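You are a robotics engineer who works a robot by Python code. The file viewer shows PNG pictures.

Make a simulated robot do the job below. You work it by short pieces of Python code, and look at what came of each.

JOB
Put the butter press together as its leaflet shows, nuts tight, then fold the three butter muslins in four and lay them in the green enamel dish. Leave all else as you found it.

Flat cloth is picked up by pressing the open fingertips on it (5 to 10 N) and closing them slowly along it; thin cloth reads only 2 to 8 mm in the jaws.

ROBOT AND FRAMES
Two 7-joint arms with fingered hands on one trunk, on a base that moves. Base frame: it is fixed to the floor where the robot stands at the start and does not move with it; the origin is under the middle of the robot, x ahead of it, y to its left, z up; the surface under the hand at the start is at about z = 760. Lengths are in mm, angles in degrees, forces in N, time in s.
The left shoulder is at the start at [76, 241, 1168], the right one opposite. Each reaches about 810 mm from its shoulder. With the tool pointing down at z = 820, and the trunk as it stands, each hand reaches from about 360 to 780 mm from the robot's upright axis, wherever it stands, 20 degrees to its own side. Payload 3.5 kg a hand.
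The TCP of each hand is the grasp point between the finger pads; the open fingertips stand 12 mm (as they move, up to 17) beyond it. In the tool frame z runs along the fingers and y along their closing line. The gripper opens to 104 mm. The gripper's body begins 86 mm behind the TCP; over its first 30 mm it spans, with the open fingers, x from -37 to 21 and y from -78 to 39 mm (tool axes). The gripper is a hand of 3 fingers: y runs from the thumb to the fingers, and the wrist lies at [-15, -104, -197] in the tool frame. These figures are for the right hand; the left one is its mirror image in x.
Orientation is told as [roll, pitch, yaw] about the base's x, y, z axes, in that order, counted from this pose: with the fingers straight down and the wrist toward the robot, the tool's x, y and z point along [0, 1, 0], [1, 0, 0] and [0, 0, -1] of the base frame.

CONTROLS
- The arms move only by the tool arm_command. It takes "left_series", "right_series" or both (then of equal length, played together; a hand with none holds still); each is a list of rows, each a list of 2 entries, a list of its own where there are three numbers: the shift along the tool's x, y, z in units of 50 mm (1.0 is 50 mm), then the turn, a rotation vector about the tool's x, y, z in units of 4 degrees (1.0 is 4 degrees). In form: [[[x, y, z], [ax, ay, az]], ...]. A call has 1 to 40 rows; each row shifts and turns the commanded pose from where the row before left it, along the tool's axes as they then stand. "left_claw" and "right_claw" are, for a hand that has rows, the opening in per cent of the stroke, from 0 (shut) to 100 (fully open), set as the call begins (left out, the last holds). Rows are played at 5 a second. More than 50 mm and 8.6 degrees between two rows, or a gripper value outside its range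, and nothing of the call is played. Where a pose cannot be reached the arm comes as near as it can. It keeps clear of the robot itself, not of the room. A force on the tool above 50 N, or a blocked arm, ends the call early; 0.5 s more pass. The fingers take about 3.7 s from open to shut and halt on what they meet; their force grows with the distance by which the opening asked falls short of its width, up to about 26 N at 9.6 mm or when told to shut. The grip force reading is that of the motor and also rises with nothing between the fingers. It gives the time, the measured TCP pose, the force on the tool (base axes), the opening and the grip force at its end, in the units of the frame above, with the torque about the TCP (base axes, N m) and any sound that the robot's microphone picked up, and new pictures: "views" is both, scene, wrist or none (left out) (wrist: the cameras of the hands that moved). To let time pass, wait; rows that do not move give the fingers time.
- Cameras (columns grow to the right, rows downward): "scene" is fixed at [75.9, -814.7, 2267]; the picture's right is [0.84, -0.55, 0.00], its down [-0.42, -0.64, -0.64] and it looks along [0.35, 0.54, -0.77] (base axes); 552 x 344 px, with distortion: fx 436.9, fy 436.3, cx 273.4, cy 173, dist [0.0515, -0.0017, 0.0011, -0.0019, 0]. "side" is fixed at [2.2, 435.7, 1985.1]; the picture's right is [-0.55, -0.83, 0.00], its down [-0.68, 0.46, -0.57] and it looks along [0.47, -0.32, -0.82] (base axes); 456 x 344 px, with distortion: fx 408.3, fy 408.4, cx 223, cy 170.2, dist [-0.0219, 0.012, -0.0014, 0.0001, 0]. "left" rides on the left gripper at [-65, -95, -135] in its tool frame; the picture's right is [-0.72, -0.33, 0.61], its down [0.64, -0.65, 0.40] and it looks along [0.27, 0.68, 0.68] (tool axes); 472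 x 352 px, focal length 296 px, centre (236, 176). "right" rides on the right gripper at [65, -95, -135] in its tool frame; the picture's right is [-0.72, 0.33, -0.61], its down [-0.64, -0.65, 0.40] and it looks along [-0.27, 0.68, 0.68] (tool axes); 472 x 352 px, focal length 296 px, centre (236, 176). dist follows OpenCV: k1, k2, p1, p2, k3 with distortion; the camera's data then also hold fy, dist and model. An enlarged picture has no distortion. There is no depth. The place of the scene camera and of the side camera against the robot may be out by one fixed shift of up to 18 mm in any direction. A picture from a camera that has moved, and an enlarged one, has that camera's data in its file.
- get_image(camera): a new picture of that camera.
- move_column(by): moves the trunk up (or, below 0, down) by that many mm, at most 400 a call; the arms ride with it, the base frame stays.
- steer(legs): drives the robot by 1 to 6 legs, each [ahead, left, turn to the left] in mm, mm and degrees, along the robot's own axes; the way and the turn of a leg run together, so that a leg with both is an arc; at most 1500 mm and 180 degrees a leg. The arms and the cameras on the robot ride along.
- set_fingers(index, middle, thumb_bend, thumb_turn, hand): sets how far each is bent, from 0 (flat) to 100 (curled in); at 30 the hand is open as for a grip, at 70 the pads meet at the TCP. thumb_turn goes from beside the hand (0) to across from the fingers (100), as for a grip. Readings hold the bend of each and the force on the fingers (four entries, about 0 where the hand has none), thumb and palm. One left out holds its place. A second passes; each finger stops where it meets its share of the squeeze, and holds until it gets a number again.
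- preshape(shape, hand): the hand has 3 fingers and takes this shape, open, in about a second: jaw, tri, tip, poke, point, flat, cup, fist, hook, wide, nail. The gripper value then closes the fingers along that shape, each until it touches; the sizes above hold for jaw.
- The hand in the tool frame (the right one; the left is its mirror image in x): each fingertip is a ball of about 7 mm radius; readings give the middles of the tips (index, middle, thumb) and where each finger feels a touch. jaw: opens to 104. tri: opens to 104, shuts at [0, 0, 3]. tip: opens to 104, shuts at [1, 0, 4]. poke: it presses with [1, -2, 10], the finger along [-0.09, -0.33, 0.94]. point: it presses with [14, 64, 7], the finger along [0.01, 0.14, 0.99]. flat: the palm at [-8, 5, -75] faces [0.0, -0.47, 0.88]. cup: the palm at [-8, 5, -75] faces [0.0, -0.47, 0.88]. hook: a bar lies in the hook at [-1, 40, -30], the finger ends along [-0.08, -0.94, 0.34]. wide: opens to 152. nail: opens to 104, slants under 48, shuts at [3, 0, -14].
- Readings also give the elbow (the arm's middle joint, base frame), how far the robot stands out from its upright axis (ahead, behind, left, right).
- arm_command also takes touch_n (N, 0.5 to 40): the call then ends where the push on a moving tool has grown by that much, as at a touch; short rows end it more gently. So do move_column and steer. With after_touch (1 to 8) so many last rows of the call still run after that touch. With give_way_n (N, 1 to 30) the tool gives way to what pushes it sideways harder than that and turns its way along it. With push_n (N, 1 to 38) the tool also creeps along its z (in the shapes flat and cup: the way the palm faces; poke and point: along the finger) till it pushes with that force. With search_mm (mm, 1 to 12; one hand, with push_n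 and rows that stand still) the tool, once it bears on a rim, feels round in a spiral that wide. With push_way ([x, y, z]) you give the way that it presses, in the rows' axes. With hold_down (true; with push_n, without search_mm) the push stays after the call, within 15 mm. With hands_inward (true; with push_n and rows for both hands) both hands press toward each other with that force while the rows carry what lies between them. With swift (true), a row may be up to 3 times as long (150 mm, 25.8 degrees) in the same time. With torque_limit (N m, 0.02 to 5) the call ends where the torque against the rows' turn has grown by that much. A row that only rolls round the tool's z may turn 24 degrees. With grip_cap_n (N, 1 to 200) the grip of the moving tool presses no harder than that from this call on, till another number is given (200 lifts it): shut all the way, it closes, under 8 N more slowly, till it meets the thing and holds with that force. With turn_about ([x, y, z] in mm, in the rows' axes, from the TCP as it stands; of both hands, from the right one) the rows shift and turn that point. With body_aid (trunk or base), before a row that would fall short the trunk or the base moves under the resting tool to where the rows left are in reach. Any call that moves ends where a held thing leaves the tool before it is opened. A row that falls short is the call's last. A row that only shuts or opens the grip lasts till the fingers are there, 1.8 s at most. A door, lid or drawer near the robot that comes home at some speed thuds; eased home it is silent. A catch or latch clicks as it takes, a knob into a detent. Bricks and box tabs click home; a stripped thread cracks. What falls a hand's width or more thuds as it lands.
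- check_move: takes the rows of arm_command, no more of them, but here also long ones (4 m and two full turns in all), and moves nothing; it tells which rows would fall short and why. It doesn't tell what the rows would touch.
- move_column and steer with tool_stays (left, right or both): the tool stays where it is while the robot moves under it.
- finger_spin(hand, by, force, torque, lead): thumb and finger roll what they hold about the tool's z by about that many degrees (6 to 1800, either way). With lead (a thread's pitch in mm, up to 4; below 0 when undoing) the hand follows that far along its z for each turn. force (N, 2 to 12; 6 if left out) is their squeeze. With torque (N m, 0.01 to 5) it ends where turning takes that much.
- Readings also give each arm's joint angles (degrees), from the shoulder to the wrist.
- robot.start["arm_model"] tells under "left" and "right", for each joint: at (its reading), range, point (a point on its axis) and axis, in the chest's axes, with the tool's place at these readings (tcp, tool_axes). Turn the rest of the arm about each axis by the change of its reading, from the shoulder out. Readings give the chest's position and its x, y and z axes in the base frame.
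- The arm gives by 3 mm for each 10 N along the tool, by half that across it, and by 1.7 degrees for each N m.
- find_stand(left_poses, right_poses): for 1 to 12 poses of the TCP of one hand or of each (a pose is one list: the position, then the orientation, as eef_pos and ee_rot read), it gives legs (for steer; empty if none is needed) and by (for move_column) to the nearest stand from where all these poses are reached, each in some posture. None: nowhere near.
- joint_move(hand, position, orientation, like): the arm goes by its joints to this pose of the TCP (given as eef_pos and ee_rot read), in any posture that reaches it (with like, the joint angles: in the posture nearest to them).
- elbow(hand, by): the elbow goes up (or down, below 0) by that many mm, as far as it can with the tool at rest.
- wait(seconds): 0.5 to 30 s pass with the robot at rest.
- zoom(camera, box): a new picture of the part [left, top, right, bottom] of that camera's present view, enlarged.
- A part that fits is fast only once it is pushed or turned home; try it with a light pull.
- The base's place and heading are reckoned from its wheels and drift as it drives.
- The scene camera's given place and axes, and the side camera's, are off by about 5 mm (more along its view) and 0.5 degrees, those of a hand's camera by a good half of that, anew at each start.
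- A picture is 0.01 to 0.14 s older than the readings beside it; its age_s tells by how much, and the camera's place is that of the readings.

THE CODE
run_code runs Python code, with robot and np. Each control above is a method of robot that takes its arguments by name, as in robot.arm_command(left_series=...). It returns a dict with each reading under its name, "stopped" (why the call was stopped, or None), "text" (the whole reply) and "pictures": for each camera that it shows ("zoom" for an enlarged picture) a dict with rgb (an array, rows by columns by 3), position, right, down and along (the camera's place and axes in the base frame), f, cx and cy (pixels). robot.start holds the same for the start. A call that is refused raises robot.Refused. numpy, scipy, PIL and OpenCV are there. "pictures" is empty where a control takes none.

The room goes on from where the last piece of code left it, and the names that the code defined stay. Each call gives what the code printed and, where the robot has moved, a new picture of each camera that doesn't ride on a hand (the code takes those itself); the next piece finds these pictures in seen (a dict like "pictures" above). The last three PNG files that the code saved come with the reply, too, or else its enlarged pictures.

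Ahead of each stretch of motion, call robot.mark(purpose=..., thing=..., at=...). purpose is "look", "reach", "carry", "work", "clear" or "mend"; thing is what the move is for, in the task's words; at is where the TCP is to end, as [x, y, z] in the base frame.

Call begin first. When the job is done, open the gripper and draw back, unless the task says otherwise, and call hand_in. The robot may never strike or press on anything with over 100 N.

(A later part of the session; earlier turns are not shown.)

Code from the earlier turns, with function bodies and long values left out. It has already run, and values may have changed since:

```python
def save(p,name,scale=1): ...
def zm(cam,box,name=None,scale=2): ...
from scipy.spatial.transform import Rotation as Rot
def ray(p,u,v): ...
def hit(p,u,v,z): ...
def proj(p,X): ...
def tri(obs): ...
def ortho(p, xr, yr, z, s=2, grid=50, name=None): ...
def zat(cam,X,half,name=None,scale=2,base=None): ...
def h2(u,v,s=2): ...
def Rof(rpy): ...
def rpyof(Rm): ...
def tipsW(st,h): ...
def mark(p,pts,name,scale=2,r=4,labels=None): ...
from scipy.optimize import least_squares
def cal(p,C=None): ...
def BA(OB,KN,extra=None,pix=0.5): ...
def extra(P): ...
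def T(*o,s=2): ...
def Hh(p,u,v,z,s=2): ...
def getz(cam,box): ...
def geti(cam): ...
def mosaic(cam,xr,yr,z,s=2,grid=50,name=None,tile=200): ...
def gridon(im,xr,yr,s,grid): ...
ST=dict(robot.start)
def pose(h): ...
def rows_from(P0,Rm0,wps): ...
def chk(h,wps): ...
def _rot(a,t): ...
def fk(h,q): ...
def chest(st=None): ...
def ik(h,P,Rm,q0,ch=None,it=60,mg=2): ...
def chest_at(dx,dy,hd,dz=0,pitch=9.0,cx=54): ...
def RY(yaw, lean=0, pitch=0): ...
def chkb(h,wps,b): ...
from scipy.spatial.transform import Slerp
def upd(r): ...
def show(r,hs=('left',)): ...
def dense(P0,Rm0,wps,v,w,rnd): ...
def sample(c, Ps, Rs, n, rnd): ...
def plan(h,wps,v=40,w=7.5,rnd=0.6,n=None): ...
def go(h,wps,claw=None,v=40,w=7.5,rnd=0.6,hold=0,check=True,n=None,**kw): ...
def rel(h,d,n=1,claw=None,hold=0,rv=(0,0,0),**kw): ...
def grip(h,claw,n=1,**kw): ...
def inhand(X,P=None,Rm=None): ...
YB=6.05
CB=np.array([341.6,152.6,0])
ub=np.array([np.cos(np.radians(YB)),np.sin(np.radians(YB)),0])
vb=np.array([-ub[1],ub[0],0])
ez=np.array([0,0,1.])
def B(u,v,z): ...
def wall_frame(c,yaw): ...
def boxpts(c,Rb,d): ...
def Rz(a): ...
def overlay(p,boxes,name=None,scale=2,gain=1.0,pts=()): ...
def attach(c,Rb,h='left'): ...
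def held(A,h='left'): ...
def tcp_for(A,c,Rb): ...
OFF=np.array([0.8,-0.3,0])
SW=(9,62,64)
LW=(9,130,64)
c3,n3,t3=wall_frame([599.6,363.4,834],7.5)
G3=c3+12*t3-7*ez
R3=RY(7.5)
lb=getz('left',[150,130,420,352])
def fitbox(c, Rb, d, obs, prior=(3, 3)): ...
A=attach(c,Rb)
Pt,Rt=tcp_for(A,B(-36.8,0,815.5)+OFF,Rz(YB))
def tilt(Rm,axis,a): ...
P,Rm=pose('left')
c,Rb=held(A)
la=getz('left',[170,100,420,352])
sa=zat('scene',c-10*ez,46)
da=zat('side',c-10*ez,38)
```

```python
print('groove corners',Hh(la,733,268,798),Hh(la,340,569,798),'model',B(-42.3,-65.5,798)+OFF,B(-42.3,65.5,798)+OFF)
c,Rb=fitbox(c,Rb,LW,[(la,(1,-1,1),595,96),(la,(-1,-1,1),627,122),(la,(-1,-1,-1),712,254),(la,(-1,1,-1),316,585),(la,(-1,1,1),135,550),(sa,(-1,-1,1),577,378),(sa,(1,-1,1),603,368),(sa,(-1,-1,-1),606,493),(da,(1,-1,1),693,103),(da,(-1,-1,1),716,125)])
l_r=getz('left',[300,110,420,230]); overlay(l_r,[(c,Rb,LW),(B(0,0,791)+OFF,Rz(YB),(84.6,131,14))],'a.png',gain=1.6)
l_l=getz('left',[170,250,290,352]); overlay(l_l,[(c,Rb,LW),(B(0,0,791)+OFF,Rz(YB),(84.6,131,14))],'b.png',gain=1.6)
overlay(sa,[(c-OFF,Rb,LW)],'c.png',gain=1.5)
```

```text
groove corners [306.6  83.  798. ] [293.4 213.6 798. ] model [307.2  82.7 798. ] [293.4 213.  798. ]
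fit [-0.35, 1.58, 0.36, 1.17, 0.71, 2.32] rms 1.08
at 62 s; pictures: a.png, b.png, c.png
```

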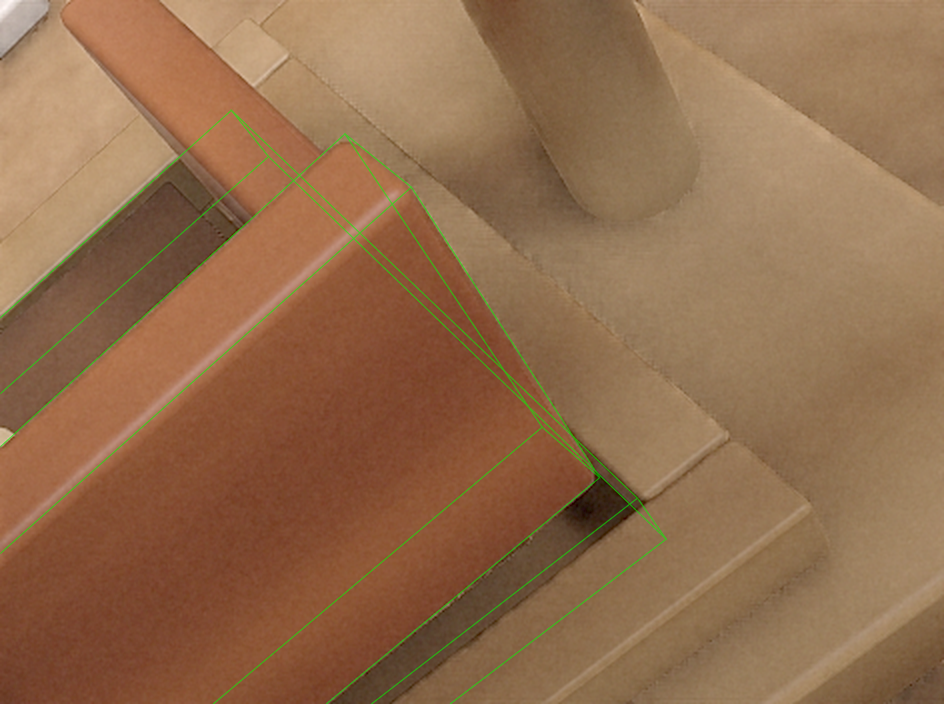

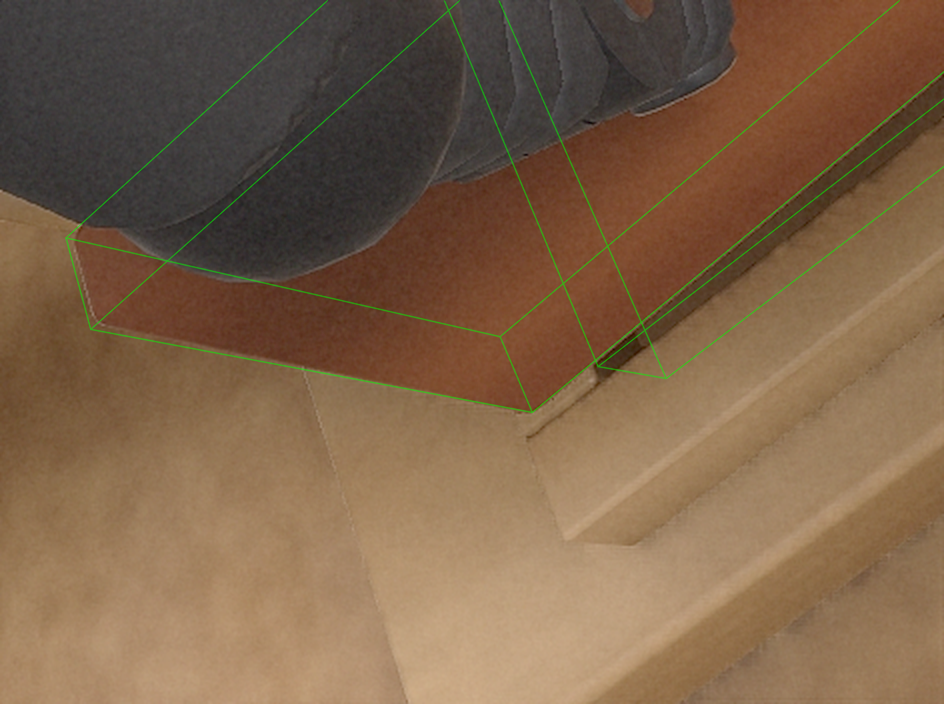

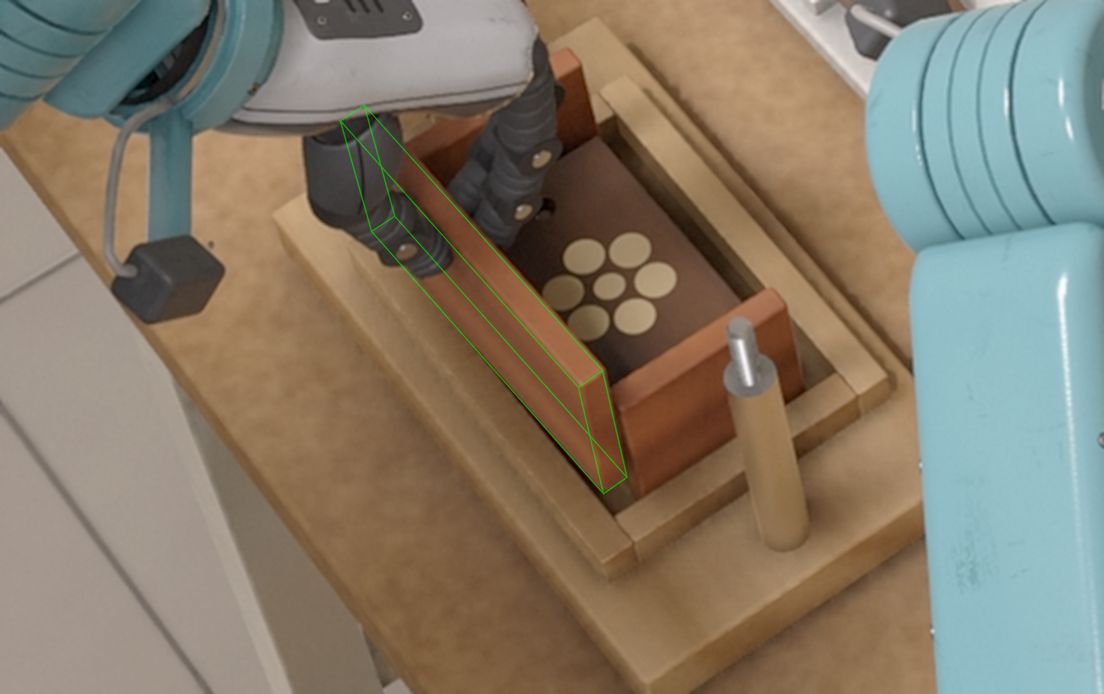

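```python
A=attach(c,Rb); OFF=np.array([0.6,0.1,0])
Pt,Rt=tcp_for(A,B(-36.9,0,815.5)+OFF,Rz(YB)); print(Pt,rpyof(Rt))
r=go('left',[(Pt+20*ez,Rt),(Pt-4*ez,Rt)],v=[3,4],w=1,rnd=0,touch_n=4)
c,Rb=held(A); print(c,'bottom',c[2]-32)
la=getz('left',[170,100,420,352]); overlay(la,[(c,Rb,LW)],'a.png',gain=1.6)
```

```text
[306.6 159.  840.1] [-1.7  0.2  1.4]
t 63.8 stopped: stopped in row 7 (left hand): the force on the tool changed by as much as was asked; the commanded pose now lies on the row's line, as far along as the tool got
left pos [307.2, 158.8, 854.9] rot [-1.4, 0.0, 1.6] F [0.1, -0.5, 2.3] T [0.1, 0.04, -0.01] gap 4.3 gf 22.4 tips [[-3.6, 8.7, 4.2], [11.9, 7.8, 3.0], [1.8, -10.7, 1.8]] ff [13.1, 7.9, 0.0, 0.0, 21.1, 0.1] q [64.8, 35.9, -88.4, 140.6, 20.5, -104.0, 95.9]
left_touch: [[-3.8, 3.8, 4.0], [12.4, 3.6, 3.6], [2.1, -7.5, 2.1]] | left joints allow a turn about the tool's z of: [280.0, -60.0] | stopped in row 7 (left hand): the force on the tool changed by as much as was asked; the commanded pose now lies on the row's line, as far along as the tool got
[306.2 148.8 830.2] bottom 798.2367357869775
at 64 s; pictures: scene, side, a.png
```

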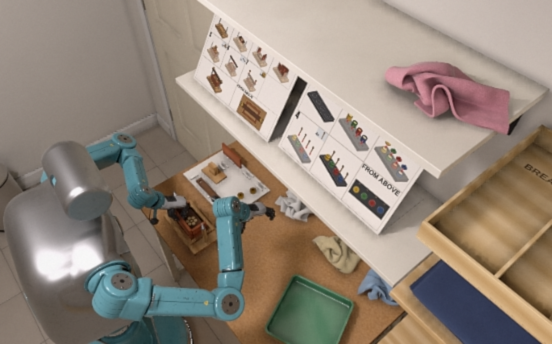

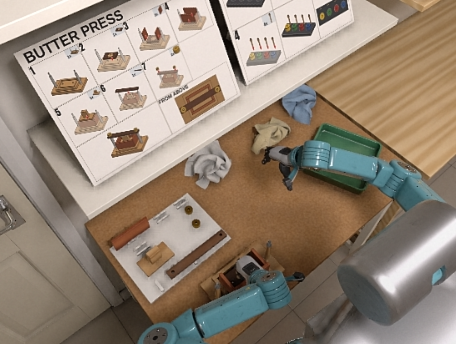

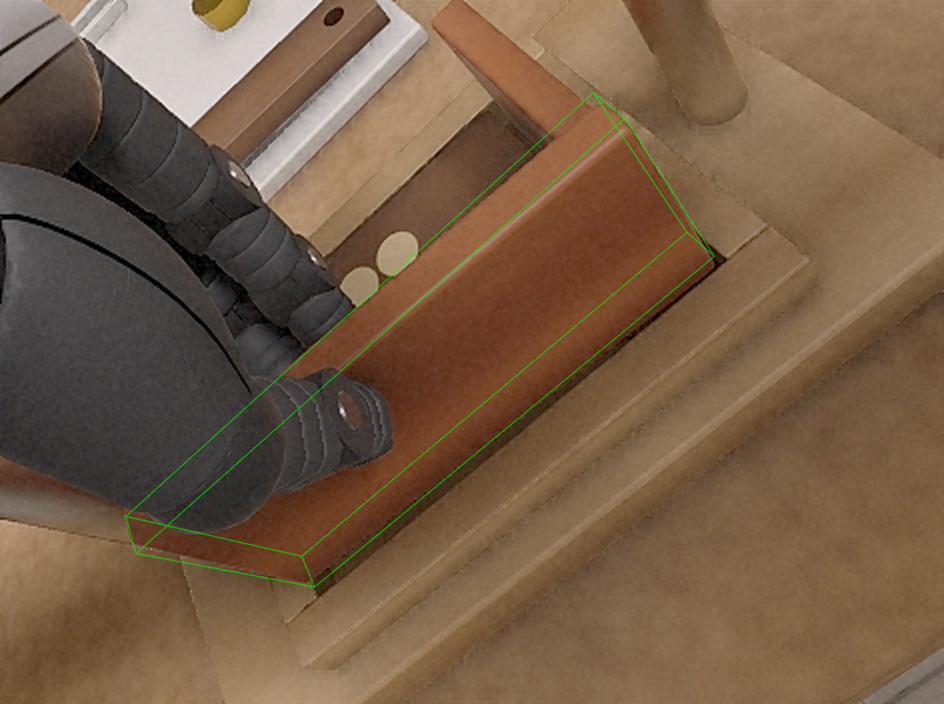

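```python
l_r=getz('left',[320,160,410,230]); overlay(l_r,[],'a.png',gain=1.8)
l_l=getz('left',[205,285,295,352]); overlay(l_l,[],'b.png',gain=1.8)
sa=zat('scene',c-10*ez,46); sa['cam']='scene'; overlay(sa,[],'c.png',gain=1.5)
```

```text
at 64 s; pictures: a.png, b.png, c.png
```

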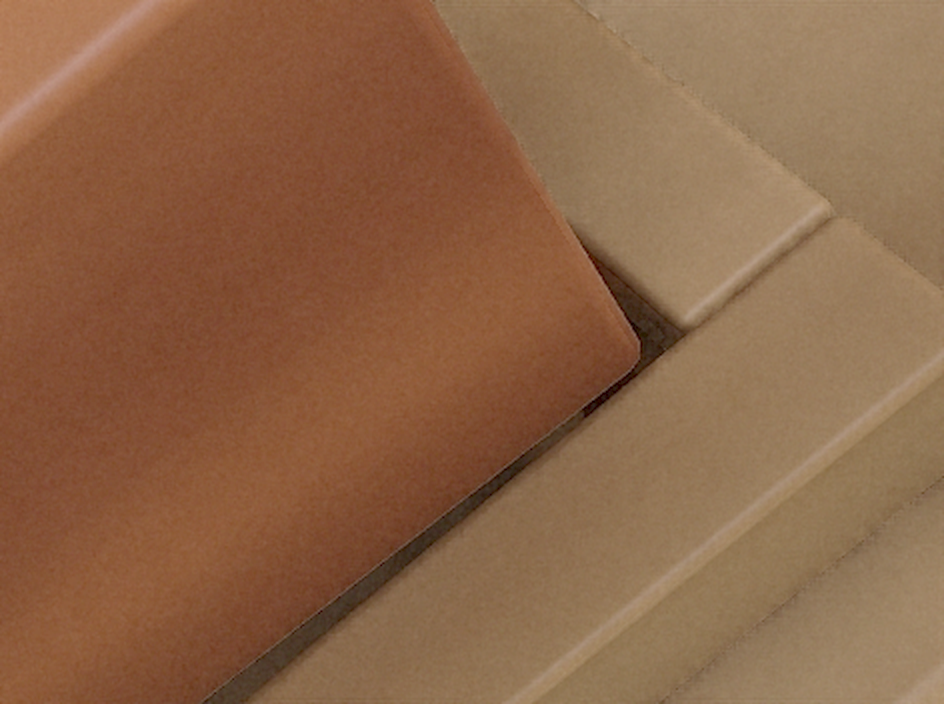

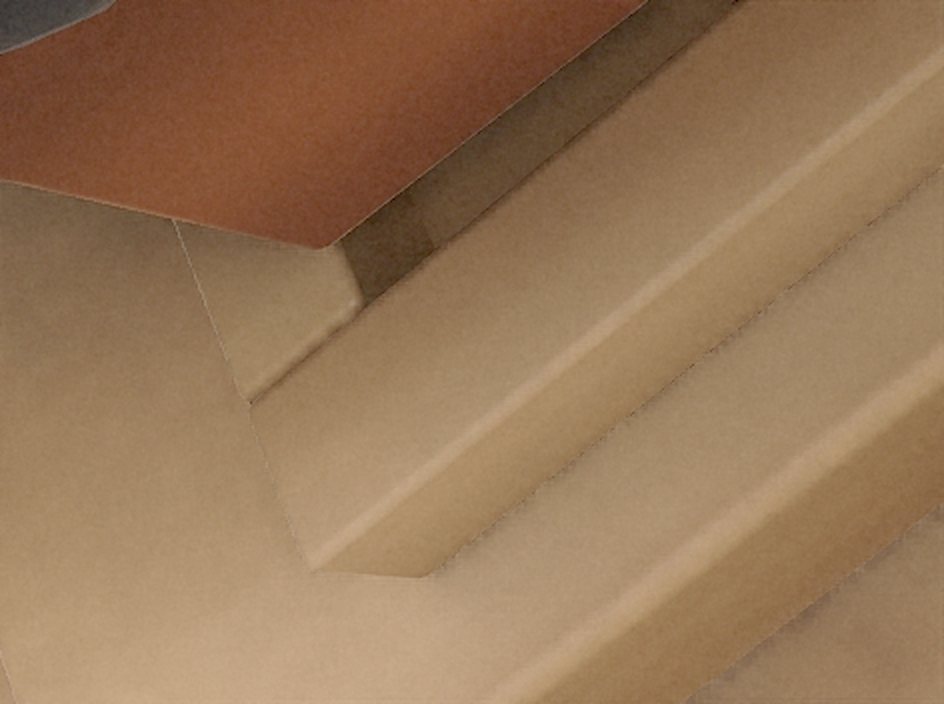

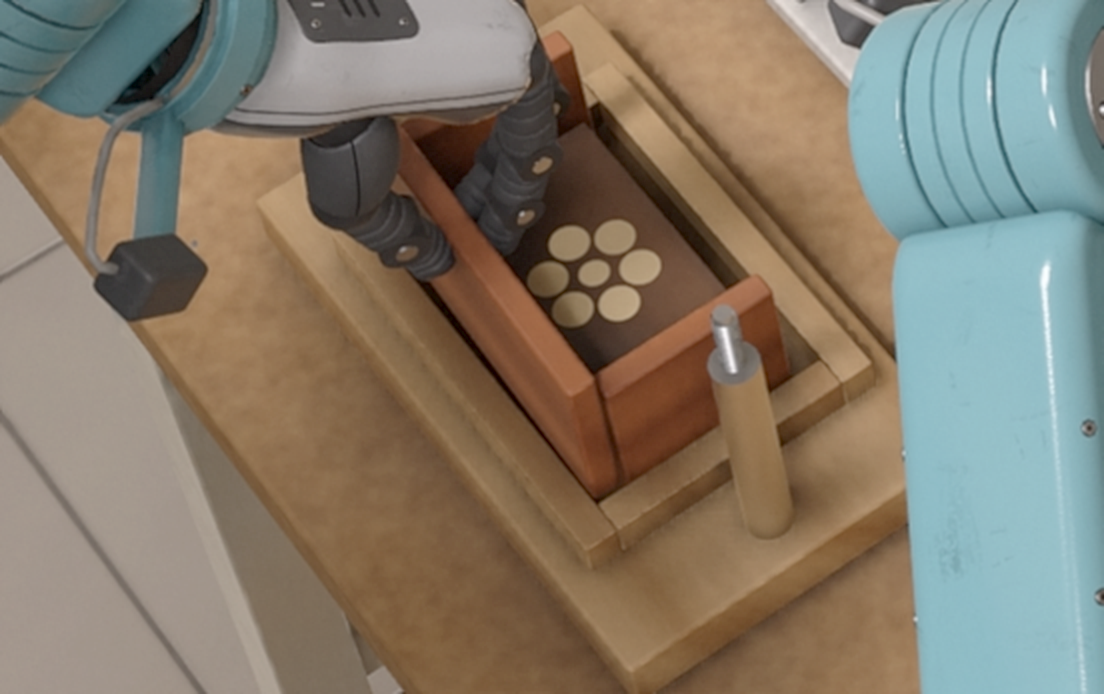

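```python
def uvB(X): d=np.array(X)-CB-OFF; return np.round([d@ub,d@vb],1)
wr,gr,wl,gl=Hh(l_r,645,357,798),Hh(l_r,683,333,798),Hh(l_l,324,252,798),Hh(l_l,365,305,798)
print(uvB(wr),uvB(gr),uvB(wl),uvB(gl))
```

```text
[-42.8 -63.4] [-43.2 -66.1] [-38.9  66.9] [-43.8  65.5]
at 64 s; pictures: none, as the robot has not moved
```

```python
P,Rm=pose('left'); cc=held(A)[0]
Rn=Rz(1.5)@Rm; Pn=cc+Rz(1.5)@(P-cc)-1.7*ub-2.0*vb
rows=rows_from(P,Rm,[(P+1.2*ez,Rm),(Pn+1.2*ez,Rn),(Pn+0.5*ez,Rn)]+[(Pn-k*ez,Rn) for k in (2,5,8,11,14,17,19)])
r=upd(robot.arm_command(left_series=rows,touch_n=4)); show(r)
c,Rb=held(A); print(c,'bottom',c[2]-32)
l_r=getz('left',[320,160,410,230]); overlay(l_r,[],'a.png',gain=1.8)
l_l=getz('left',[205,285,295,352]); overlay(l_l,[],'b.png',gain=1.8)
```

```text
t 65.5 stopped: stopped in row 6 (left hand): the force on the tool changed by as much as was asked; the commanded pose now lies on the row's line, as far along as the tool got
left pos [305.1, 158.2, 852.4] rot [-1.4, 0.1, 2.6] F [0.3, 0.8, 0.5] T [0.05, 0.0, 0.0] gap 4.3 gf 21.5 tips [[-3.6, 8.7, 4.2], [11.9, 7.8, 3.0], [1.8, -10.7, 1.8]] ff [13.5, 7.6, 0.1, 0.0, 20.8, 0.0] q [64.1, 35.2, -88.5, 140.4, 19.7, -105.1, 96.8]
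left_touch: [[-3.2, 4.5, 4.6], [12.5, 3.1, 3.1], [1.7, -6.5, 1.6]] | left joints allow a turn about the tool's z of: [280.0, -10.0] | stopped in row 6 (left hand): the force on the tool changed by as much as was asked; the commanded pose now lies on the row's line, as far along as the tool got
[304.2 148.2 827.7] bottom 795.7390312387938
at 66 s; pictures: scene, side, a.png, b.png
```

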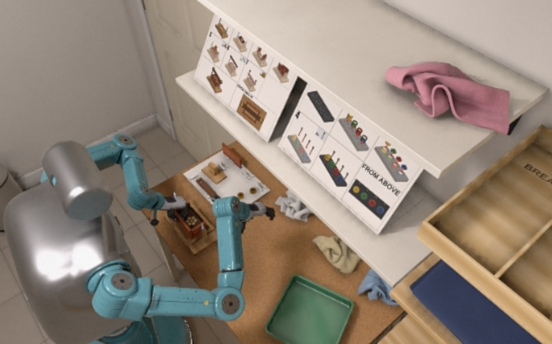

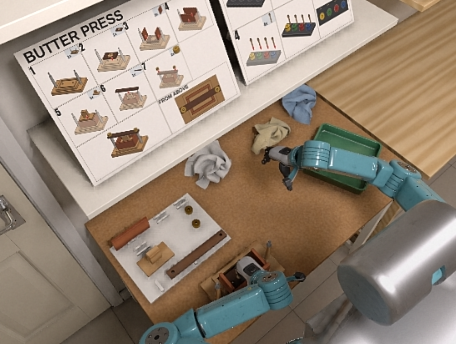

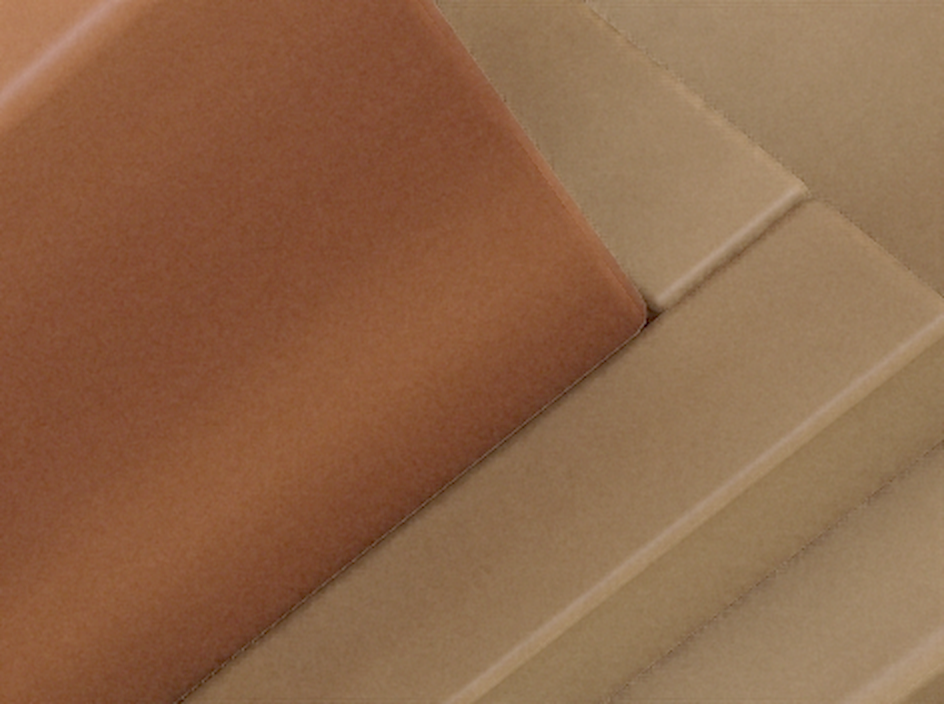

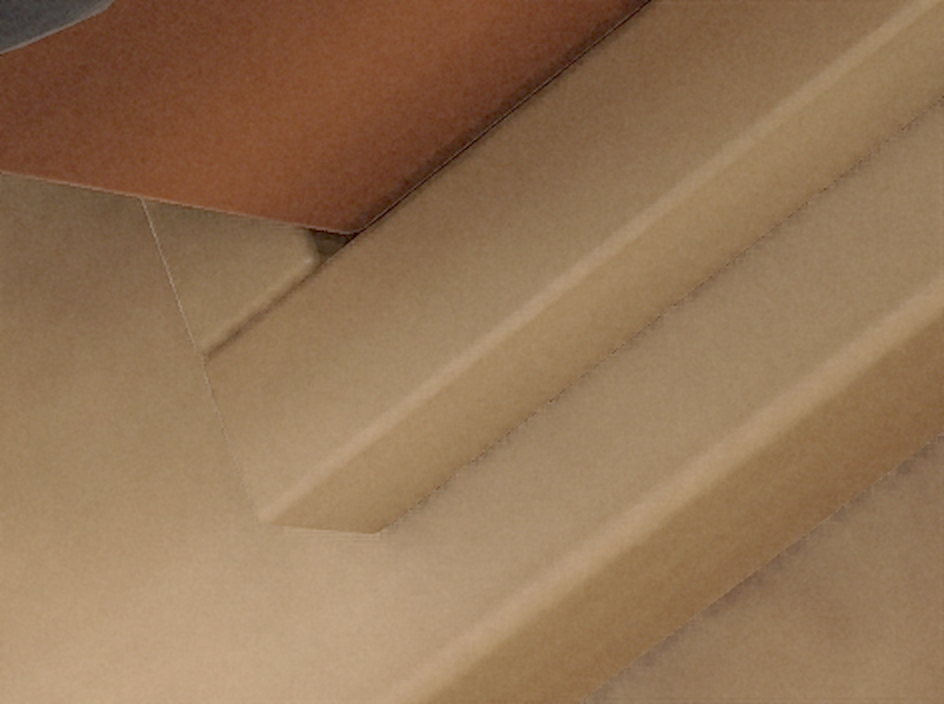

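```python
P,Rm=pose('left'); Pn=P+0.5*ub+0.6*vb
rows=rows_from(P,Rm,[(Pn,Rm)]+[(Pn-k*ez,Rm) for k in (1.5,3,5,8,11,14,16)])
r=upd(robot.arm_command(left_series=rows,touch_n=5)); show(r)
c,Rb=held(A); print(c,'bottom',c[2]-32)
la=getz('left',[170,100,420,352]); overlay(la,[(c,Rb,LW)],'a.png',gain=1.6)
sa=zat('scene',c-10*ez,46); sa['cam']='scene'; overlay(sa,[],'c.png',gain=1.5)
```

```text
t 67.0 stopped: stopped in row 5 (left hand): the force on the tool changed by as much as was asked; the commanded pose now lies on the row's line, as far along as the tool got
left pos [305.8, 158.6, 851.1] rot [-1.4, 0.1, 2.7] F [0.2, 2.8, 1.5] T [0.06, 0.07, 0.01] gap 4.3 gf 22.1 tips [[-3.6, 8.7, 4.2], [11.9, 7.8, 3.0], [1.8, -10.7, 1.8]] ff [13.5, 7.4, 0.0, 0.0, 21.1, 0.0] q [63.9, 35.3, -88.4, 140.1, 19.6, -104.9, 96.6]
left_touch: [[-4.3, 4.2, 3.3], [11.6, 2.9, 2.4], [1.6, -7.3, 2.2]] | left joints allow a turn about the tool's z of: [280.0, -10.0] | stopped in row 5 (left hand): the force on the tool changed by as much as was asked; the commanded pose now lies on the row's line, as far along as the tool got
[304.9 148.5 826.4] bottom 794.4390312387939
at 67 s; pictures: scene, side, a.png, c.png
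```

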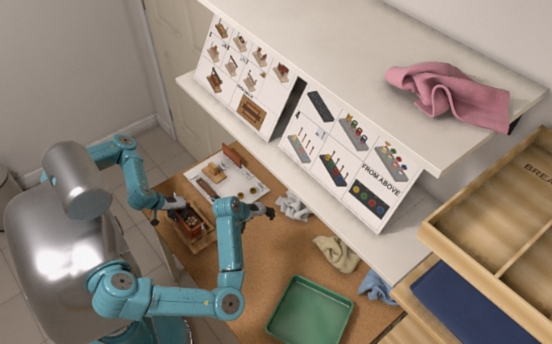

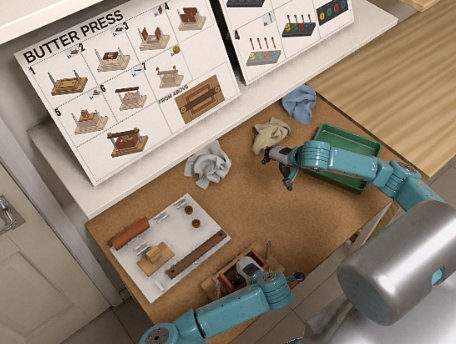

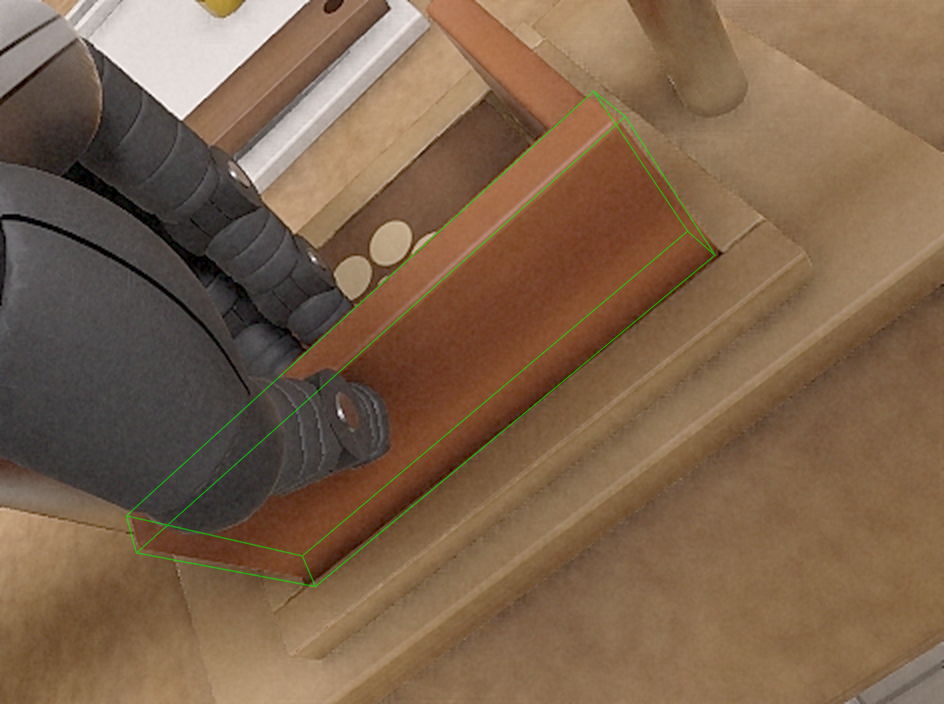

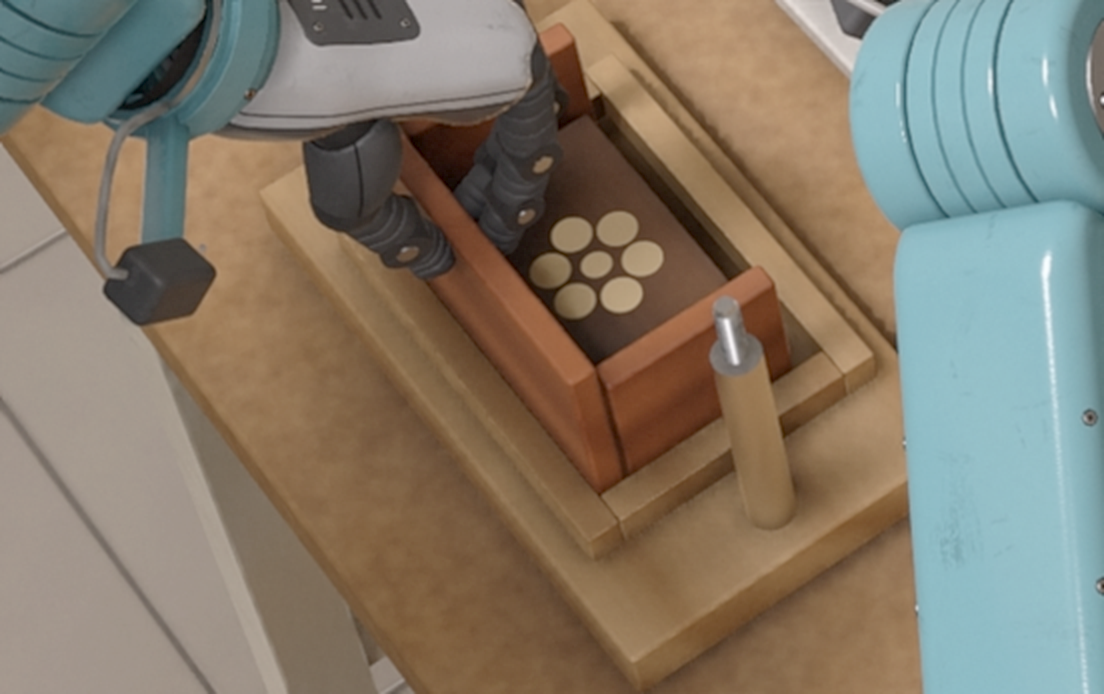

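```python
P,Rm=pose('left'); Pn=P+0.1*ub+1.2*vb
rows=rows_from(P,Rm,[(Pn,Rm)]+[(Pn-k*ez,Rm) for k in (2,4,6,8,10,12,14)])
r=upd(robot.arm_command(left_series=rows,touch_n=6)); show(r)
c,Rb=held(A); print(c,'bottom',c[2]-32)
sa=zat('scene',c-10*ez,46); sa['cam']='scene'; overlay(sa,[],'c.png',gain=1.5)
```

```text
t 68.5 stopped: stopped in row 5 (left hand): the force on the tool changed by as much as was asked; the commanded pose now lies on the row's line, as far along as the tool got
left pos [305.2, 160.4, 847.8] rot [-1.5, 0.1, 2.7] F [-0.1, 1.8, 1.1] T [0.03, -0.06, 0.05] gap 4.3 gf 21.9 tips [[-3.6, 8.7, 4.2], [11.9, 7.8, 3.0], [1.8, -10.7, 1.8]] ff [13.8, 7.3, 0.1, 0.0, 21.0, 0.0] q [63.4, 35.9, -88.7, 140.1, 18.8, -104.3, 96.5]
left_touch: [[-4.7, 4.1, 4.4], [12.0, 2.9, 3.9], [3.2, -7.2, 2.4]] | left joints allow a turn about the tool's z of: [280.0, -10.0] | stopped in row 5 (left hand): the force on the tool changed by as much as was asked; the commanded pose now lies on the row's line, as far along as the tool got
[304.3 150.3 823.2] bottom 791.1565206666205
at 69 s; pictures: scene, side, c.png
```

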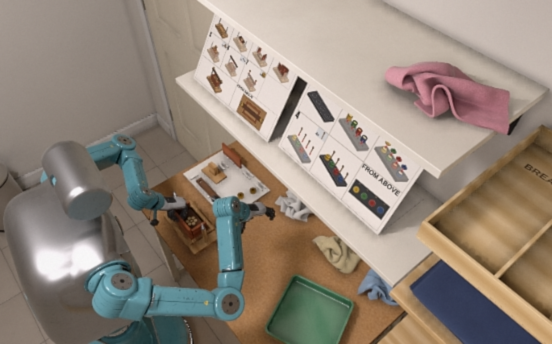

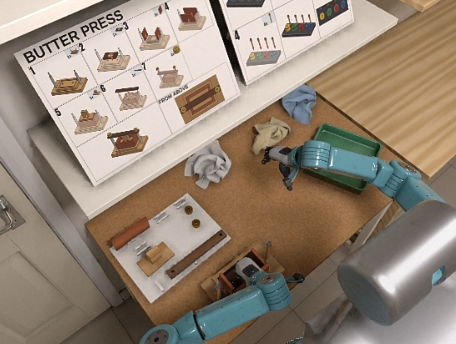

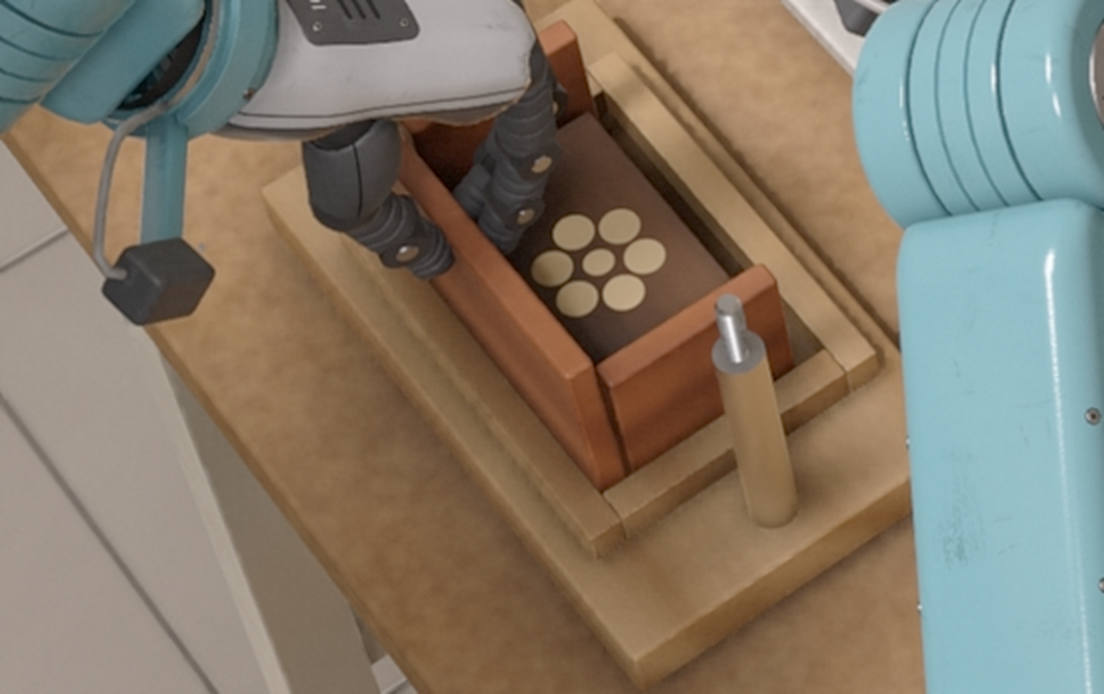

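```python
la=getz('left',[170,100,420,352]); overlay(la,[(c,Rb,LW)],'a.png',gain=1.6)
l_r=getz('left',[320,160,410,230]); overlay(l_r,[],'b.png',gain=1.8)
s_r=zat('scene',B(-37,-62,815),18); s_r['cam']='scene'; overlay(s_r,[(c-OFF,Rb,LW)],'c.png',gain=1.5)
```

```text
at 69 s; pictures: a.png, b.png, c.png
```

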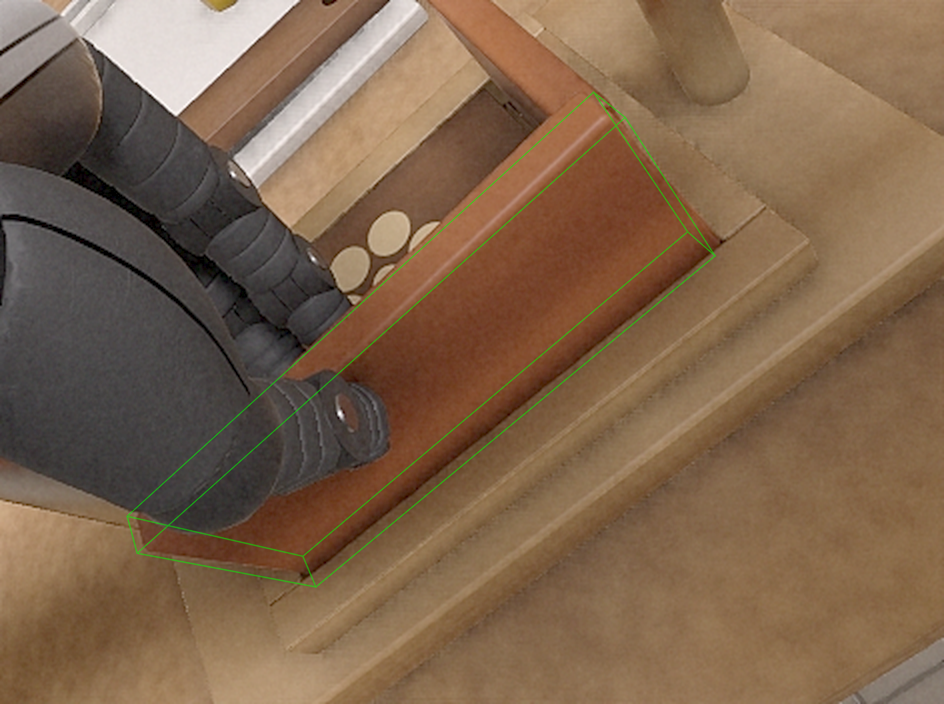

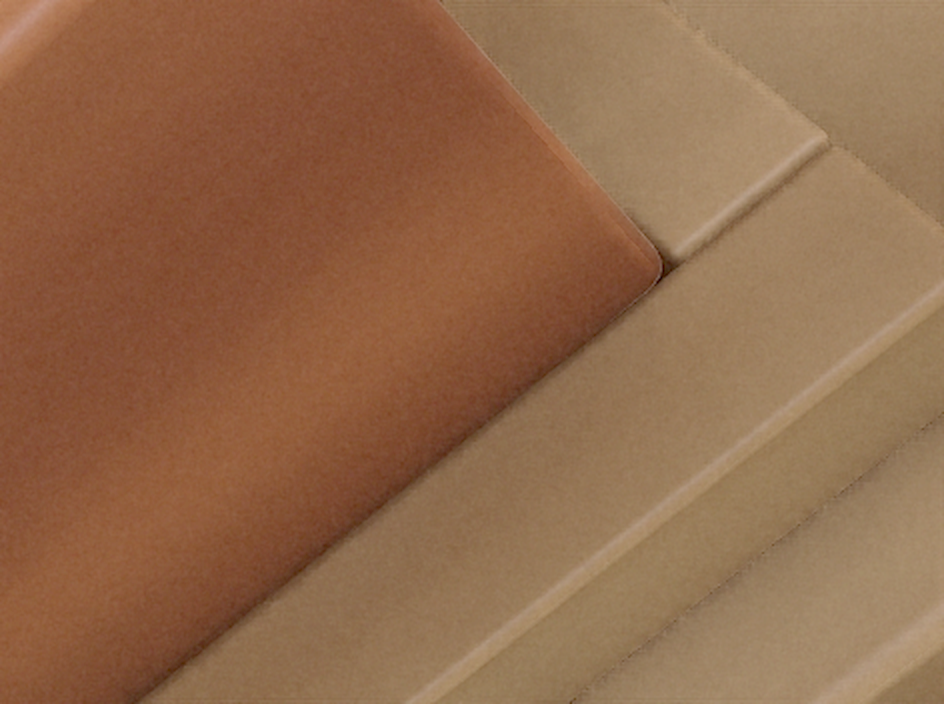

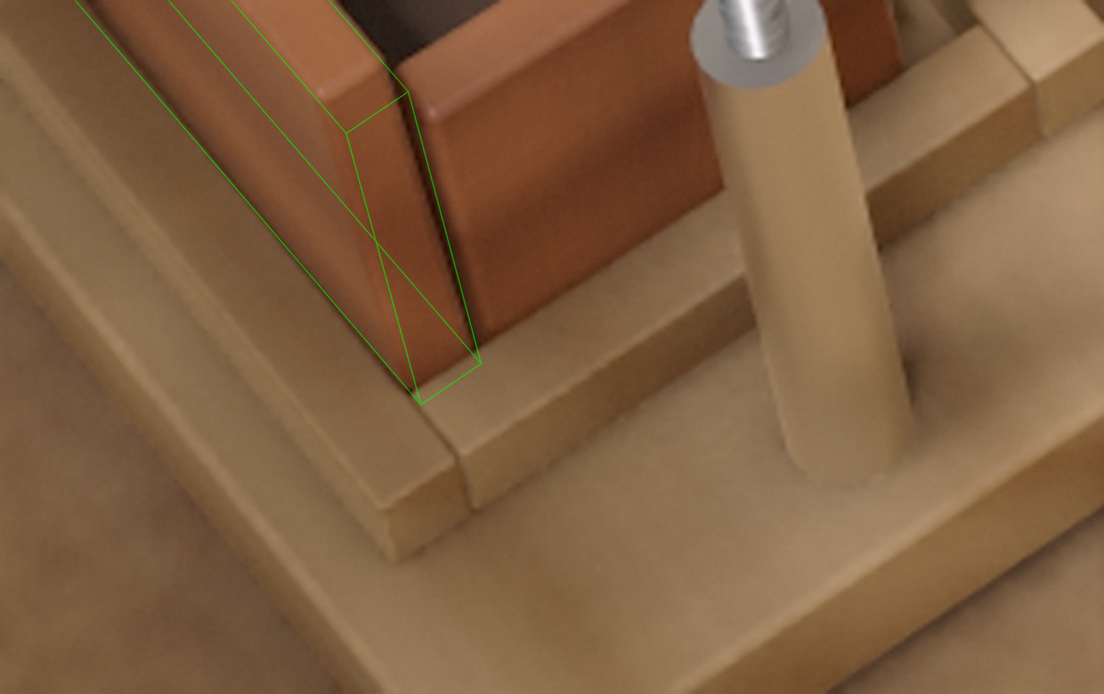

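```python
l_l=getz('left',[170,250,290,352]); l_t=getz('left',[300,110,420,230])
c,Rb=fitbox(c,Rb,LW,[(la,(1,-1,1),588,90),(la,(-1,-1,1),613,115),(l_r,(-1,-1,-1),667,274),(la,(-1,1,1),140,555),(la,(1,1,1),131,520),(s_r,(-1,-1,1),326,100),(s_r,(1,-1,1),386,64)],prior=(5,6))
print(uvB(c),c,Rot.from_matrix(Rz(-YB)@Rb).as_rotvec(degrees=True)); print([ (uvB(x).tolist(),round(x[2],1)) for x in boxpts(c,Rb,LW)])
overlay(l_l,[(c,Rb,LW)],'a.png',gain=1.6); overlay(l_t,[(c,Rb,LW)],'b.png',gain=1.6); overlay(s_r,[(c-OFF,Rb,LW)],'c.png',gain=1.5);
```

```text
fit [-1.02, -0.77, 1.94, -3.14, -0.11, -0.89] rms 0.72
[-39.    0.9] [303.3 149.5 825.1] [-3.   0.2  0.4]
[([-43.1, -65.7], np.float64(796.5)), ([-42.9, -62.3], np.float64(860.4)), ([-44.1, 64.2], np.float64(789.8)), ([-43.9, 67.5], np.float64(853.7)), ([-34.1, -65.6], np.float64(796.5)), ([-33.9, -62.3], np.float64(860.4)), ([-35.1, 64.2], np.float64(789.7)), ([-34.9, 67.6], np.float64(853.7))]
at 69 s; pictures: a.png, b.png, c.png
```

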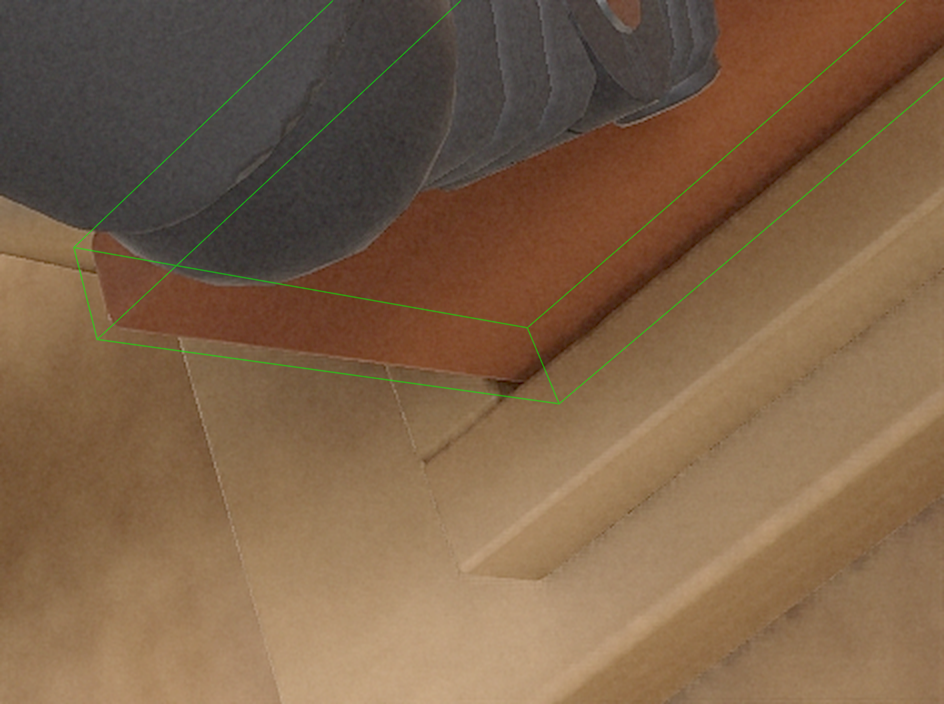

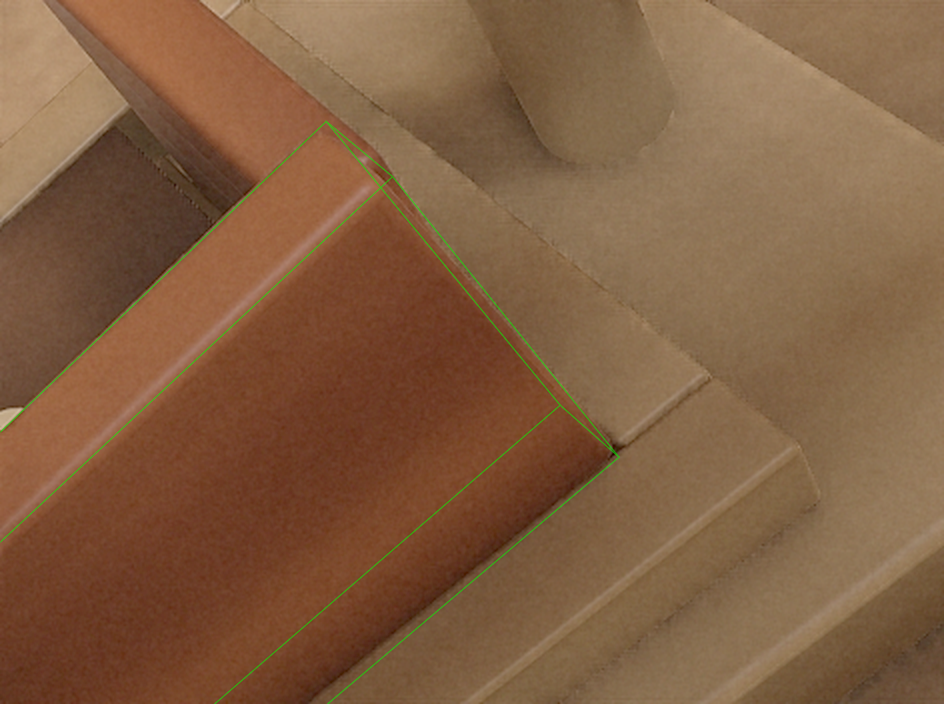

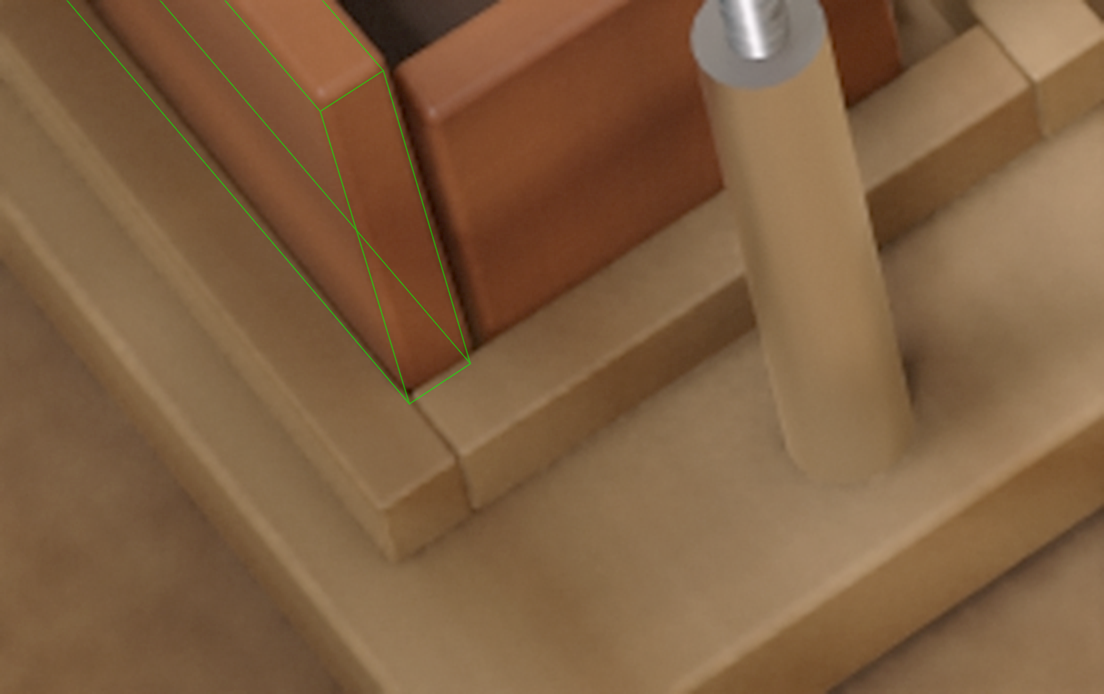

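```python
A=attach(c,Rb); P,Rm=pose('left')
Rl=Rot.from_rotvec(np.radians(3.1)*ub).as_matrix()@Rz(-.3)@Rb
bot=c-32*Rb[:,2]+0.9*vb+0.7*ub
P1,R1=tcp_for(A,bot+1.5*ez+32*Rb[:,2],Rb)
P2,R2=tcp_for(A,bot+1.5*ez+32*Rl[:,2],Rl)
Rh=Slerp([0,1],Rot.from_matrix([R1,R2]))(.5).as_matrix()
rows=rows_from(P,Rm,[(P1,R1),((P1+P2)/2,Rh),(P2,R2)]+[(P2-k*ez,R2) for k in (2,4,6,8,10,12,14,15)])
r=upd(robot.arm_command(left_series=rows,touch_n=6)); show(r)
c,Rb=held(A); print(c,'bottom',c[2]-32)
s_r=zat('scene',B(-37,-30,815),30); s_r['cam']='scene'; overlay(s_r,[(c-OFF,Rb,LW)],'c.png',gain=1.5)
la=getz('left',[170,100,420,352]); overlay(la,[(c,Rb,LW)],'a.png',gain=1.6)
```

```text
t 70.1 stopped: stopped in row 5 (left hand): the force on the tool changed by as much as was asked; the commanded pose now lies on the row's line, as far along as the tool got
left pos [306.4, 158.2, 850.9] rot [1.5, 0.2, 2.4] F [-1.1, 3.7, 2.5] T [-0.02, -0.03, 0.0] gap 4.1 gf 22.1 tips [[-3.6, 8.7, 4.2], [13.1, 7.8, 2.6], [1.8, -10.7, 1.8]] ff [13.5, 7.1, 0.1, 0.0, 21.1, 0.0] q [64.3, 33.0, -88.5, 138.9, 20.3, -108.0, 95.2]
left_touch: [[-2.8, 3.7, 4.4], [11.7, 3.1, 3.0], [2.9, -6.7, 2.6]] | left joints allow a turn about the tool's z of: [280.0, -10.0] | stopped in row 5 (left hand): the force on the tool changed by as much as was asked; the commanded pose now lies on the row's line, as far along as the tool got
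[304.4 148.5 827.7] bottom 795.667184304725
at 70 s; pictures: scene, side, c.png, a.png
```

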